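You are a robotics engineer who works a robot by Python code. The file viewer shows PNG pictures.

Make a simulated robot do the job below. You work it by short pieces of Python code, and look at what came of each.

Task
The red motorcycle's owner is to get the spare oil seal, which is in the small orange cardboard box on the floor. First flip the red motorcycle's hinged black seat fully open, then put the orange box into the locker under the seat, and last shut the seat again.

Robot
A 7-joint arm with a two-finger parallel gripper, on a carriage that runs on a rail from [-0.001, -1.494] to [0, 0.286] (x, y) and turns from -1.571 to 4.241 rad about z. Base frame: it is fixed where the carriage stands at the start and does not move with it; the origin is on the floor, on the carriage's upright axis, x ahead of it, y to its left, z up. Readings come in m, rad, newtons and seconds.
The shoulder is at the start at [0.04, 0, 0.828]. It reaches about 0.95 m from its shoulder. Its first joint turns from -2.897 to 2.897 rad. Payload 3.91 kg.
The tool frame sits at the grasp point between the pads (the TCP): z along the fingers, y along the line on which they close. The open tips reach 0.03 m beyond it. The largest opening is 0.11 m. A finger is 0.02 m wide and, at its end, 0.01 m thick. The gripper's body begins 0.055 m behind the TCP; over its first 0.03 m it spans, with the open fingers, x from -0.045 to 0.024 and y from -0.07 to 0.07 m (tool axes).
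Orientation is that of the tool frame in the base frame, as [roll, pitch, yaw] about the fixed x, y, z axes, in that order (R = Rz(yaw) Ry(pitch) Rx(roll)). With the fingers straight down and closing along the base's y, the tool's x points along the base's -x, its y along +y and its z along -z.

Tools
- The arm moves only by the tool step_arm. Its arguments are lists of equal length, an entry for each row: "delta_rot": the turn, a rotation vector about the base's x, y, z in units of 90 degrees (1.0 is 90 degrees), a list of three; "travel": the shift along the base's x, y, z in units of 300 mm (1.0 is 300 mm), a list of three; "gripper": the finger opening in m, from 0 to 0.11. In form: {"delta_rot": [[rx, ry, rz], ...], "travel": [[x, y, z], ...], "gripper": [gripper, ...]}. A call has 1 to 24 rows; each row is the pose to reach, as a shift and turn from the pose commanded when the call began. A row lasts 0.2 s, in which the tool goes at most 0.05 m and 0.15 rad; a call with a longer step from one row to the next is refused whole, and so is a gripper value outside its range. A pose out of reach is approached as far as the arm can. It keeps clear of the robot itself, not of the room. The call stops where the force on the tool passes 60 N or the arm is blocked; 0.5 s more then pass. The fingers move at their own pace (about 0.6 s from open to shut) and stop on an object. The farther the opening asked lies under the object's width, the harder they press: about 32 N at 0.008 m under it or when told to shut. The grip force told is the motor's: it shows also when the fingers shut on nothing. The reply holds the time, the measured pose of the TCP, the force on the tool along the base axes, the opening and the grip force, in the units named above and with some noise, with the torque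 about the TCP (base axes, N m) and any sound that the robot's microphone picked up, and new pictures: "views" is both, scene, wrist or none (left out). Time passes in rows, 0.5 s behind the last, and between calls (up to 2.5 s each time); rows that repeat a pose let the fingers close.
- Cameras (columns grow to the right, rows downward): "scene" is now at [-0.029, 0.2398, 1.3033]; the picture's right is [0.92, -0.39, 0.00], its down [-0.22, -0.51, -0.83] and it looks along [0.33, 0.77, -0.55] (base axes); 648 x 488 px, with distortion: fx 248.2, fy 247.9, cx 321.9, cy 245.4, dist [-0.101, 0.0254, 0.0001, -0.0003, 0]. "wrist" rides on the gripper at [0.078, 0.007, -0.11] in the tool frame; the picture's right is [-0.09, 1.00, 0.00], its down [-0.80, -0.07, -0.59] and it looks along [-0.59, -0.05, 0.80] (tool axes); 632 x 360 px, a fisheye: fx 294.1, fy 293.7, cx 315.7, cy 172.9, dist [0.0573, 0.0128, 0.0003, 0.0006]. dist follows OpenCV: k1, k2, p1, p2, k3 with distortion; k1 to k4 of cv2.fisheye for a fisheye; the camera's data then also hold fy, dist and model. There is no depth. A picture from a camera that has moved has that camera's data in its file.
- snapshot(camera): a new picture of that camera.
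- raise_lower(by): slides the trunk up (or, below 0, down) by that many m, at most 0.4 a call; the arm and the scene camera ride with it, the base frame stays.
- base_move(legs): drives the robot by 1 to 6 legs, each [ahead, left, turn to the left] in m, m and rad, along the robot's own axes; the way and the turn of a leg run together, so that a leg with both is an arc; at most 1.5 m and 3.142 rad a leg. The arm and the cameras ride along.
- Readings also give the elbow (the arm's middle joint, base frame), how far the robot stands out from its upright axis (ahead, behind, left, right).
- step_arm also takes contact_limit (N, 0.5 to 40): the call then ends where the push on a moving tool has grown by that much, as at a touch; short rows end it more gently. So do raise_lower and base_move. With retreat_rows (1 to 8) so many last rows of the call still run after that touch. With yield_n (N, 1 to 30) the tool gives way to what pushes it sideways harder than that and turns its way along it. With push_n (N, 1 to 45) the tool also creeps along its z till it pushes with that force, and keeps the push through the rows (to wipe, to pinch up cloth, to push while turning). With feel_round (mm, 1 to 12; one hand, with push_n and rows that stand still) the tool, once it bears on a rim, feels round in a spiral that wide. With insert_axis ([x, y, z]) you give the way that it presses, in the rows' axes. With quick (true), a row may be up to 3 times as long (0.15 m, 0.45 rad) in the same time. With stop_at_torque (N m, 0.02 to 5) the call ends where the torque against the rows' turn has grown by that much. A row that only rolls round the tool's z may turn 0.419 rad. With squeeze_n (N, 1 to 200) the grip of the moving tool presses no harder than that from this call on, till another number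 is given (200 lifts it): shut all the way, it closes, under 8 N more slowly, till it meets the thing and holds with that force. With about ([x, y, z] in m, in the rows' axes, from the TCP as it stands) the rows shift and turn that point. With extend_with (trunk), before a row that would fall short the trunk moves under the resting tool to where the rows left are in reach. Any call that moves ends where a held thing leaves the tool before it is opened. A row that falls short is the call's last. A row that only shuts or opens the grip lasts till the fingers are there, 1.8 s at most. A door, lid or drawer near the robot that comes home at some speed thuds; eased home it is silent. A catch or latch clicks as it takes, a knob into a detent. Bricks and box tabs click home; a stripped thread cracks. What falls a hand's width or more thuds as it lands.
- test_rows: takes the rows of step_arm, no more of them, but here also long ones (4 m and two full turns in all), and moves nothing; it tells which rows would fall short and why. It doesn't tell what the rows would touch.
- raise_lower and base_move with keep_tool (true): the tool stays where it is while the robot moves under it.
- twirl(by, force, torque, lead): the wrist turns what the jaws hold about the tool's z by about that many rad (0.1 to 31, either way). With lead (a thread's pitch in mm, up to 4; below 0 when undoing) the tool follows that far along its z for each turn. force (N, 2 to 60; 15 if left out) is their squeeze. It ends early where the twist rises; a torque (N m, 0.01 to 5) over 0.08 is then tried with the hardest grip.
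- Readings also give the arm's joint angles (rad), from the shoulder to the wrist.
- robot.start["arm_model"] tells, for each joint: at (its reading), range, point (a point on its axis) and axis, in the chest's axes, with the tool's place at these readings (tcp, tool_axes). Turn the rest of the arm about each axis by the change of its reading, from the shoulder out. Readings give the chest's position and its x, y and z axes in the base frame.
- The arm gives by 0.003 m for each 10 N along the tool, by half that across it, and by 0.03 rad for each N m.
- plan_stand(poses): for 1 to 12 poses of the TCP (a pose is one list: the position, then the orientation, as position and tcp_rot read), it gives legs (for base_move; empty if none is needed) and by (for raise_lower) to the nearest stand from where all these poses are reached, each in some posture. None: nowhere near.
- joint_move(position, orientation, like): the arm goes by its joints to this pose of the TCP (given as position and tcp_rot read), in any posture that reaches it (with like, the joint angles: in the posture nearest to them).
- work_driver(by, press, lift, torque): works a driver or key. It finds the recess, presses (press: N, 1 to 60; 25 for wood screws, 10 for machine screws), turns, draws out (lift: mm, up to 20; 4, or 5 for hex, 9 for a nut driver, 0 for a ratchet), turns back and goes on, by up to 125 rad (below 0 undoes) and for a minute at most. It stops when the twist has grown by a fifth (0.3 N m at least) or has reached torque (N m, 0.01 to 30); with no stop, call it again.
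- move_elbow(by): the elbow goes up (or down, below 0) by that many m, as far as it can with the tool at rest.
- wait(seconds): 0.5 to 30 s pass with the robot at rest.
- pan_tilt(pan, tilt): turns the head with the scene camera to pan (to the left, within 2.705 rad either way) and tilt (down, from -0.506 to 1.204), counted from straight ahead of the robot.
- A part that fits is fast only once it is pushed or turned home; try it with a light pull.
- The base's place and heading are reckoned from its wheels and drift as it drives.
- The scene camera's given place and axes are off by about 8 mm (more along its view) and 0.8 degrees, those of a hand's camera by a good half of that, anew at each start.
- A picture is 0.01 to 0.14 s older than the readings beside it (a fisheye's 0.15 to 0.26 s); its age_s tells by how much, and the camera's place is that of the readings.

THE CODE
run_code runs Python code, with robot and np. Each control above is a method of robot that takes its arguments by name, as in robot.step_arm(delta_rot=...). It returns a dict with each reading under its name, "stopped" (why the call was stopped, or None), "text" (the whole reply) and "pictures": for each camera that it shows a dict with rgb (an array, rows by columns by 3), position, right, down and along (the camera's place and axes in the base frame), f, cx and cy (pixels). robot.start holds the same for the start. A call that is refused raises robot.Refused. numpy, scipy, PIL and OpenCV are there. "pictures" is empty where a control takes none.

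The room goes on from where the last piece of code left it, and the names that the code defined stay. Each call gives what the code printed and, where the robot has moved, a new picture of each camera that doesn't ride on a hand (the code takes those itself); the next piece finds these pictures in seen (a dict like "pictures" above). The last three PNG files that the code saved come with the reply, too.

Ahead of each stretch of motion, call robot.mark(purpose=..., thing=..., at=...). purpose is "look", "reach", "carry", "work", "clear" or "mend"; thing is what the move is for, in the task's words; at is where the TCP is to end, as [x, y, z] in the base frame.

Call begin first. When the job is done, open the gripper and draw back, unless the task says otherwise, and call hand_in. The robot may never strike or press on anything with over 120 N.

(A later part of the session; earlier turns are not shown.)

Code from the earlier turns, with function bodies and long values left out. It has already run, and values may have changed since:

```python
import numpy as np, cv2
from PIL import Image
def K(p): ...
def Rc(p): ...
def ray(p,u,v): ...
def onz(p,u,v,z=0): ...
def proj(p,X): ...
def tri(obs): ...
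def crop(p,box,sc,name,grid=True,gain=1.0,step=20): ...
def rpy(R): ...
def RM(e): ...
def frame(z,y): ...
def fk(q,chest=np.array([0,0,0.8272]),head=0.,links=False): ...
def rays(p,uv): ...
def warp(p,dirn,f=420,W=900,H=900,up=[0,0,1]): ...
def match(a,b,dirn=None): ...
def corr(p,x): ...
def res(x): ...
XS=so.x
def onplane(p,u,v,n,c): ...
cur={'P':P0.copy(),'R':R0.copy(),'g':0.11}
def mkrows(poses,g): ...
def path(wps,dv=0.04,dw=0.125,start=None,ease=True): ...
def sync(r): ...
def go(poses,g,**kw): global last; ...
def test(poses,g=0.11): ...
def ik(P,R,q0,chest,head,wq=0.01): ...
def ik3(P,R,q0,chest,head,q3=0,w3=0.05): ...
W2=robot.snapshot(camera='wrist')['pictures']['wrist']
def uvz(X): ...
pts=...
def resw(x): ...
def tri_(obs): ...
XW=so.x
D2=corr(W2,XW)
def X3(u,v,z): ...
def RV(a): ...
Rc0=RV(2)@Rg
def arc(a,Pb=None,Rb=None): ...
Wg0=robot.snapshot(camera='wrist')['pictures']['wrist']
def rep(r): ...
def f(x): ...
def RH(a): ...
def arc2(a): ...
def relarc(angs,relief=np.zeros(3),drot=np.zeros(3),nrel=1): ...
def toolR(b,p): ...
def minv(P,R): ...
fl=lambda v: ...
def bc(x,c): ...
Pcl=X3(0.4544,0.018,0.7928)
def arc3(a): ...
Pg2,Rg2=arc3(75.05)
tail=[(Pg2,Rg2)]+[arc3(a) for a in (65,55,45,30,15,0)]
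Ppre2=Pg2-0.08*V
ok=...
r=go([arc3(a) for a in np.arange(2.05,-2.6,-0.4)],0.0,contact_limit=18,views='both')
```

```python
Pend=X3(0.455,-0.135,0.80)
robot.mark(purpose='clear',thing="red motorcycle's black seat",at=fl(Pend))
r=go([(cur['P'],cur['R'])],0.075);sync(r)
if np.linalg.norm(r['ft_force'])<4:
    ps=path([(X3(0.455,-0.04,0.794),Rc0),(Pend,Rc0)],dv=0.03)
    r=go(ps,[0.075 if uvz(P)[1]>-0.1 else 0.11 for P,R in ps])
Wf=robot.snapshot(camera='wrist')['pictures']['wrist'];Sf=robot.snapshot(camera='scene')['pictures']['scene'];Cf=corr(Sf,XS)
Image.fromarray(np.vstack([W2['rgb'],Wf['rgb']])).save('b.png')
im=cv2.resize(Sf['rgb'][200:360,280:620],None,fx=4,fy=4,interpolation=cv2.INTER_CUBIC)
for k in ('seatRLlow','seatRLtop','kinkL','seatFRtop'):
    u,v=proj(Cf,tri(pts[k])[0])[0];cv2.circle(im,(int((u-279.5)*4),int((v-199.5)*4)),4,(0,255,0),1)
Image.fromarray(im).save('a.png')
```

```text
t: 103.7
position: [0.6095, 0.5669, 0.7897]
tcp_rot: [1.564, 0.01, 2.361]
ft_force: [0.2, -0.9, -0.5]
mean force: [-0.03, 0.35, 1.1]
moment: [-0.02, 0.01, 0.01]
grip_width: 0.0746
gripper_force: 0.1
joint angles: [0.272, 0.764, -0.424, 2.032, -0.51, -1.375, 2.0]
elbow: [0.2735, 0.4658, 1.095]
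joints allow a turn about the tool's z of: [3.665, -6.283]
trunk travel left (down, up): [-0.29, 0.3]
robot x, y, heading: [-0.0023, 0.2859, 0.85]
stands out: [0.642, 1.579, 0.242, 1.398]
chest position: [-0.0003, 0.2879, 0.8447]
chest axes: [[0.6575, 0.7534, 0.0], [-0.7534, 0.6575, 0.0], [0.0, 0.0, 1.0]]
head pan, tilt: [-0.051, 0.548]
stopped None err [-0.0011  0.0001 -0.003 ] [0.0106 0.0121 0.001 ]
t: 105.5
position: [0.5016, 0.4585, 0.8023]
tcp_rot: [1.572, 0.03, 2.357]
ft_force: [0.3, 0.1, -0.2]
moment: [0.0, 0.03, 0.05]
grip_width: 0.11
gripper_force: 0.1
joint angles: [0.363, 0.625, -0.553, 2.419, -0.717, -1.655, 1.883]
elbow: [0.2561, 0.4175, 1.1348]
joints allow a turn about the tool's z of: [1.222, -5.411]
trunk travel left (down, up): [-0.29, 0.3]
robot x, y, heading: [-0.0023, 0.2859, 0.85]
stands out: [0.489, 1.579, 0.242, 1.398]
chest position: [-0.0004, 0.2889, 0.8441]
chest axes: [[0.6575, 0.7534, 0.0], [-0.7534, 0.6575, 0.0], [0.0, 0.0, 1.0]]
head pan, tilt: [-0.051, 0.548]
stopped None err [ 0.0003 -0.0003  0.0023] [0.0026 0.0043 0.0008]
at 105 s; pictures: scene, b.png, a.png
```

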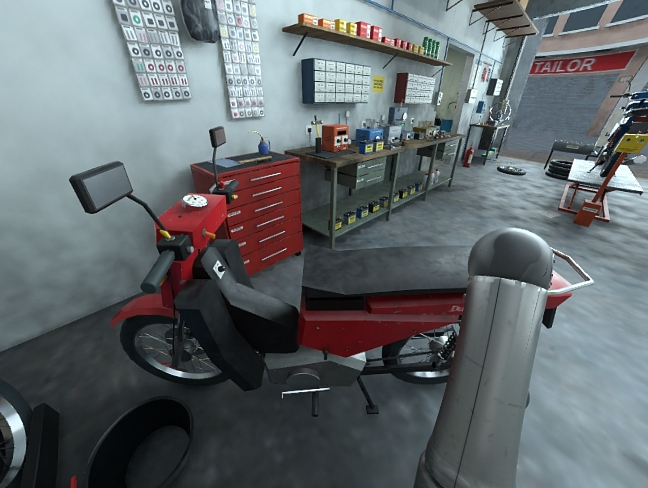

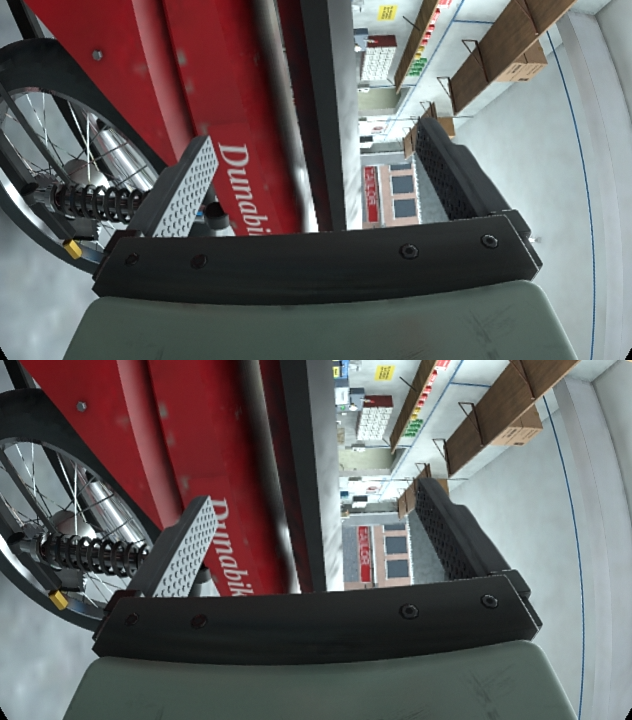

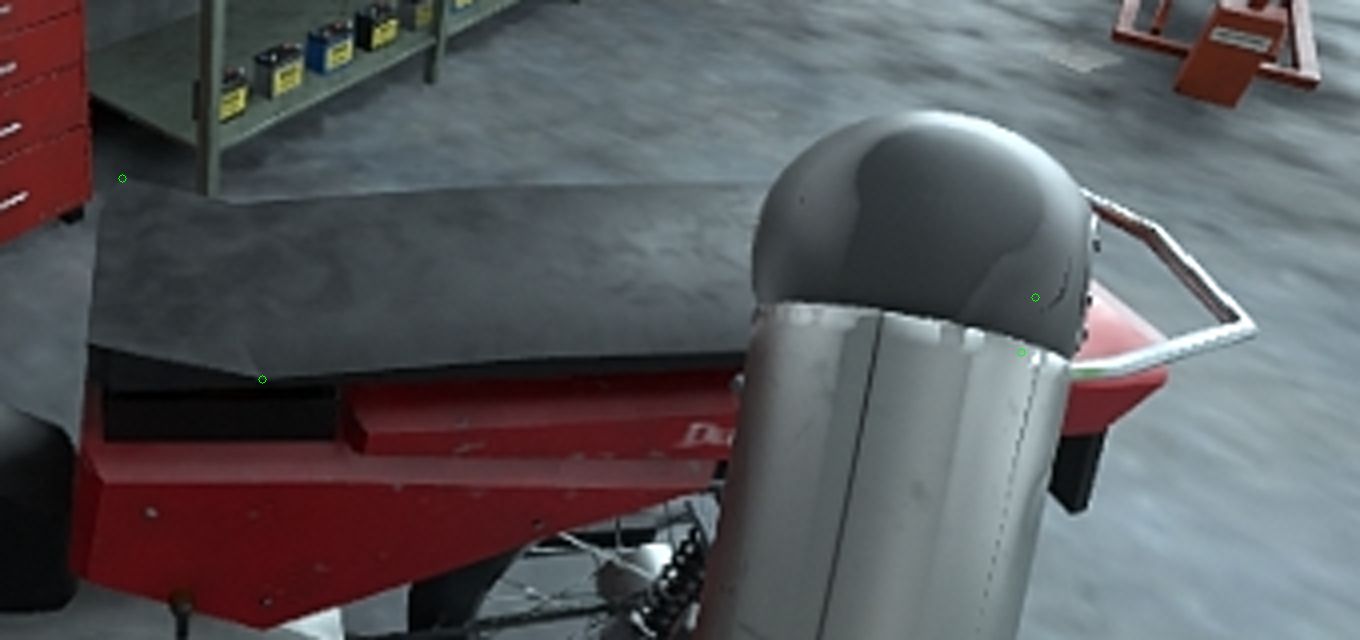

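```python
Df=corr(Wf,XW)
for nm,w in (('start',D2),('end',Df)):
    for u in (0.45,0.55):
        zs=np.arange(0.79,0.812,0.0005);uv=proj(w,[X3(u,-0.003,z) for z in zs]).astype(np.float32)
        g=cv2.remap(w['rgb'].mean(2).astype(np.float32),uv[None,:,0].copy(),uv[None,:,1].copy(),cv2.INTER_LINEAR)[0]
        print(nm,u,round(zs[np.argmax(np.diff(g))],4))
```

```text
start 0.45 0.801
start 0.55 0.803
end 0.45 0.8015
end 0.55 0.804
at 105 s; pictures: none, as the robot has not moved
```

Request:
hand_in()

```text
Handed in.
```

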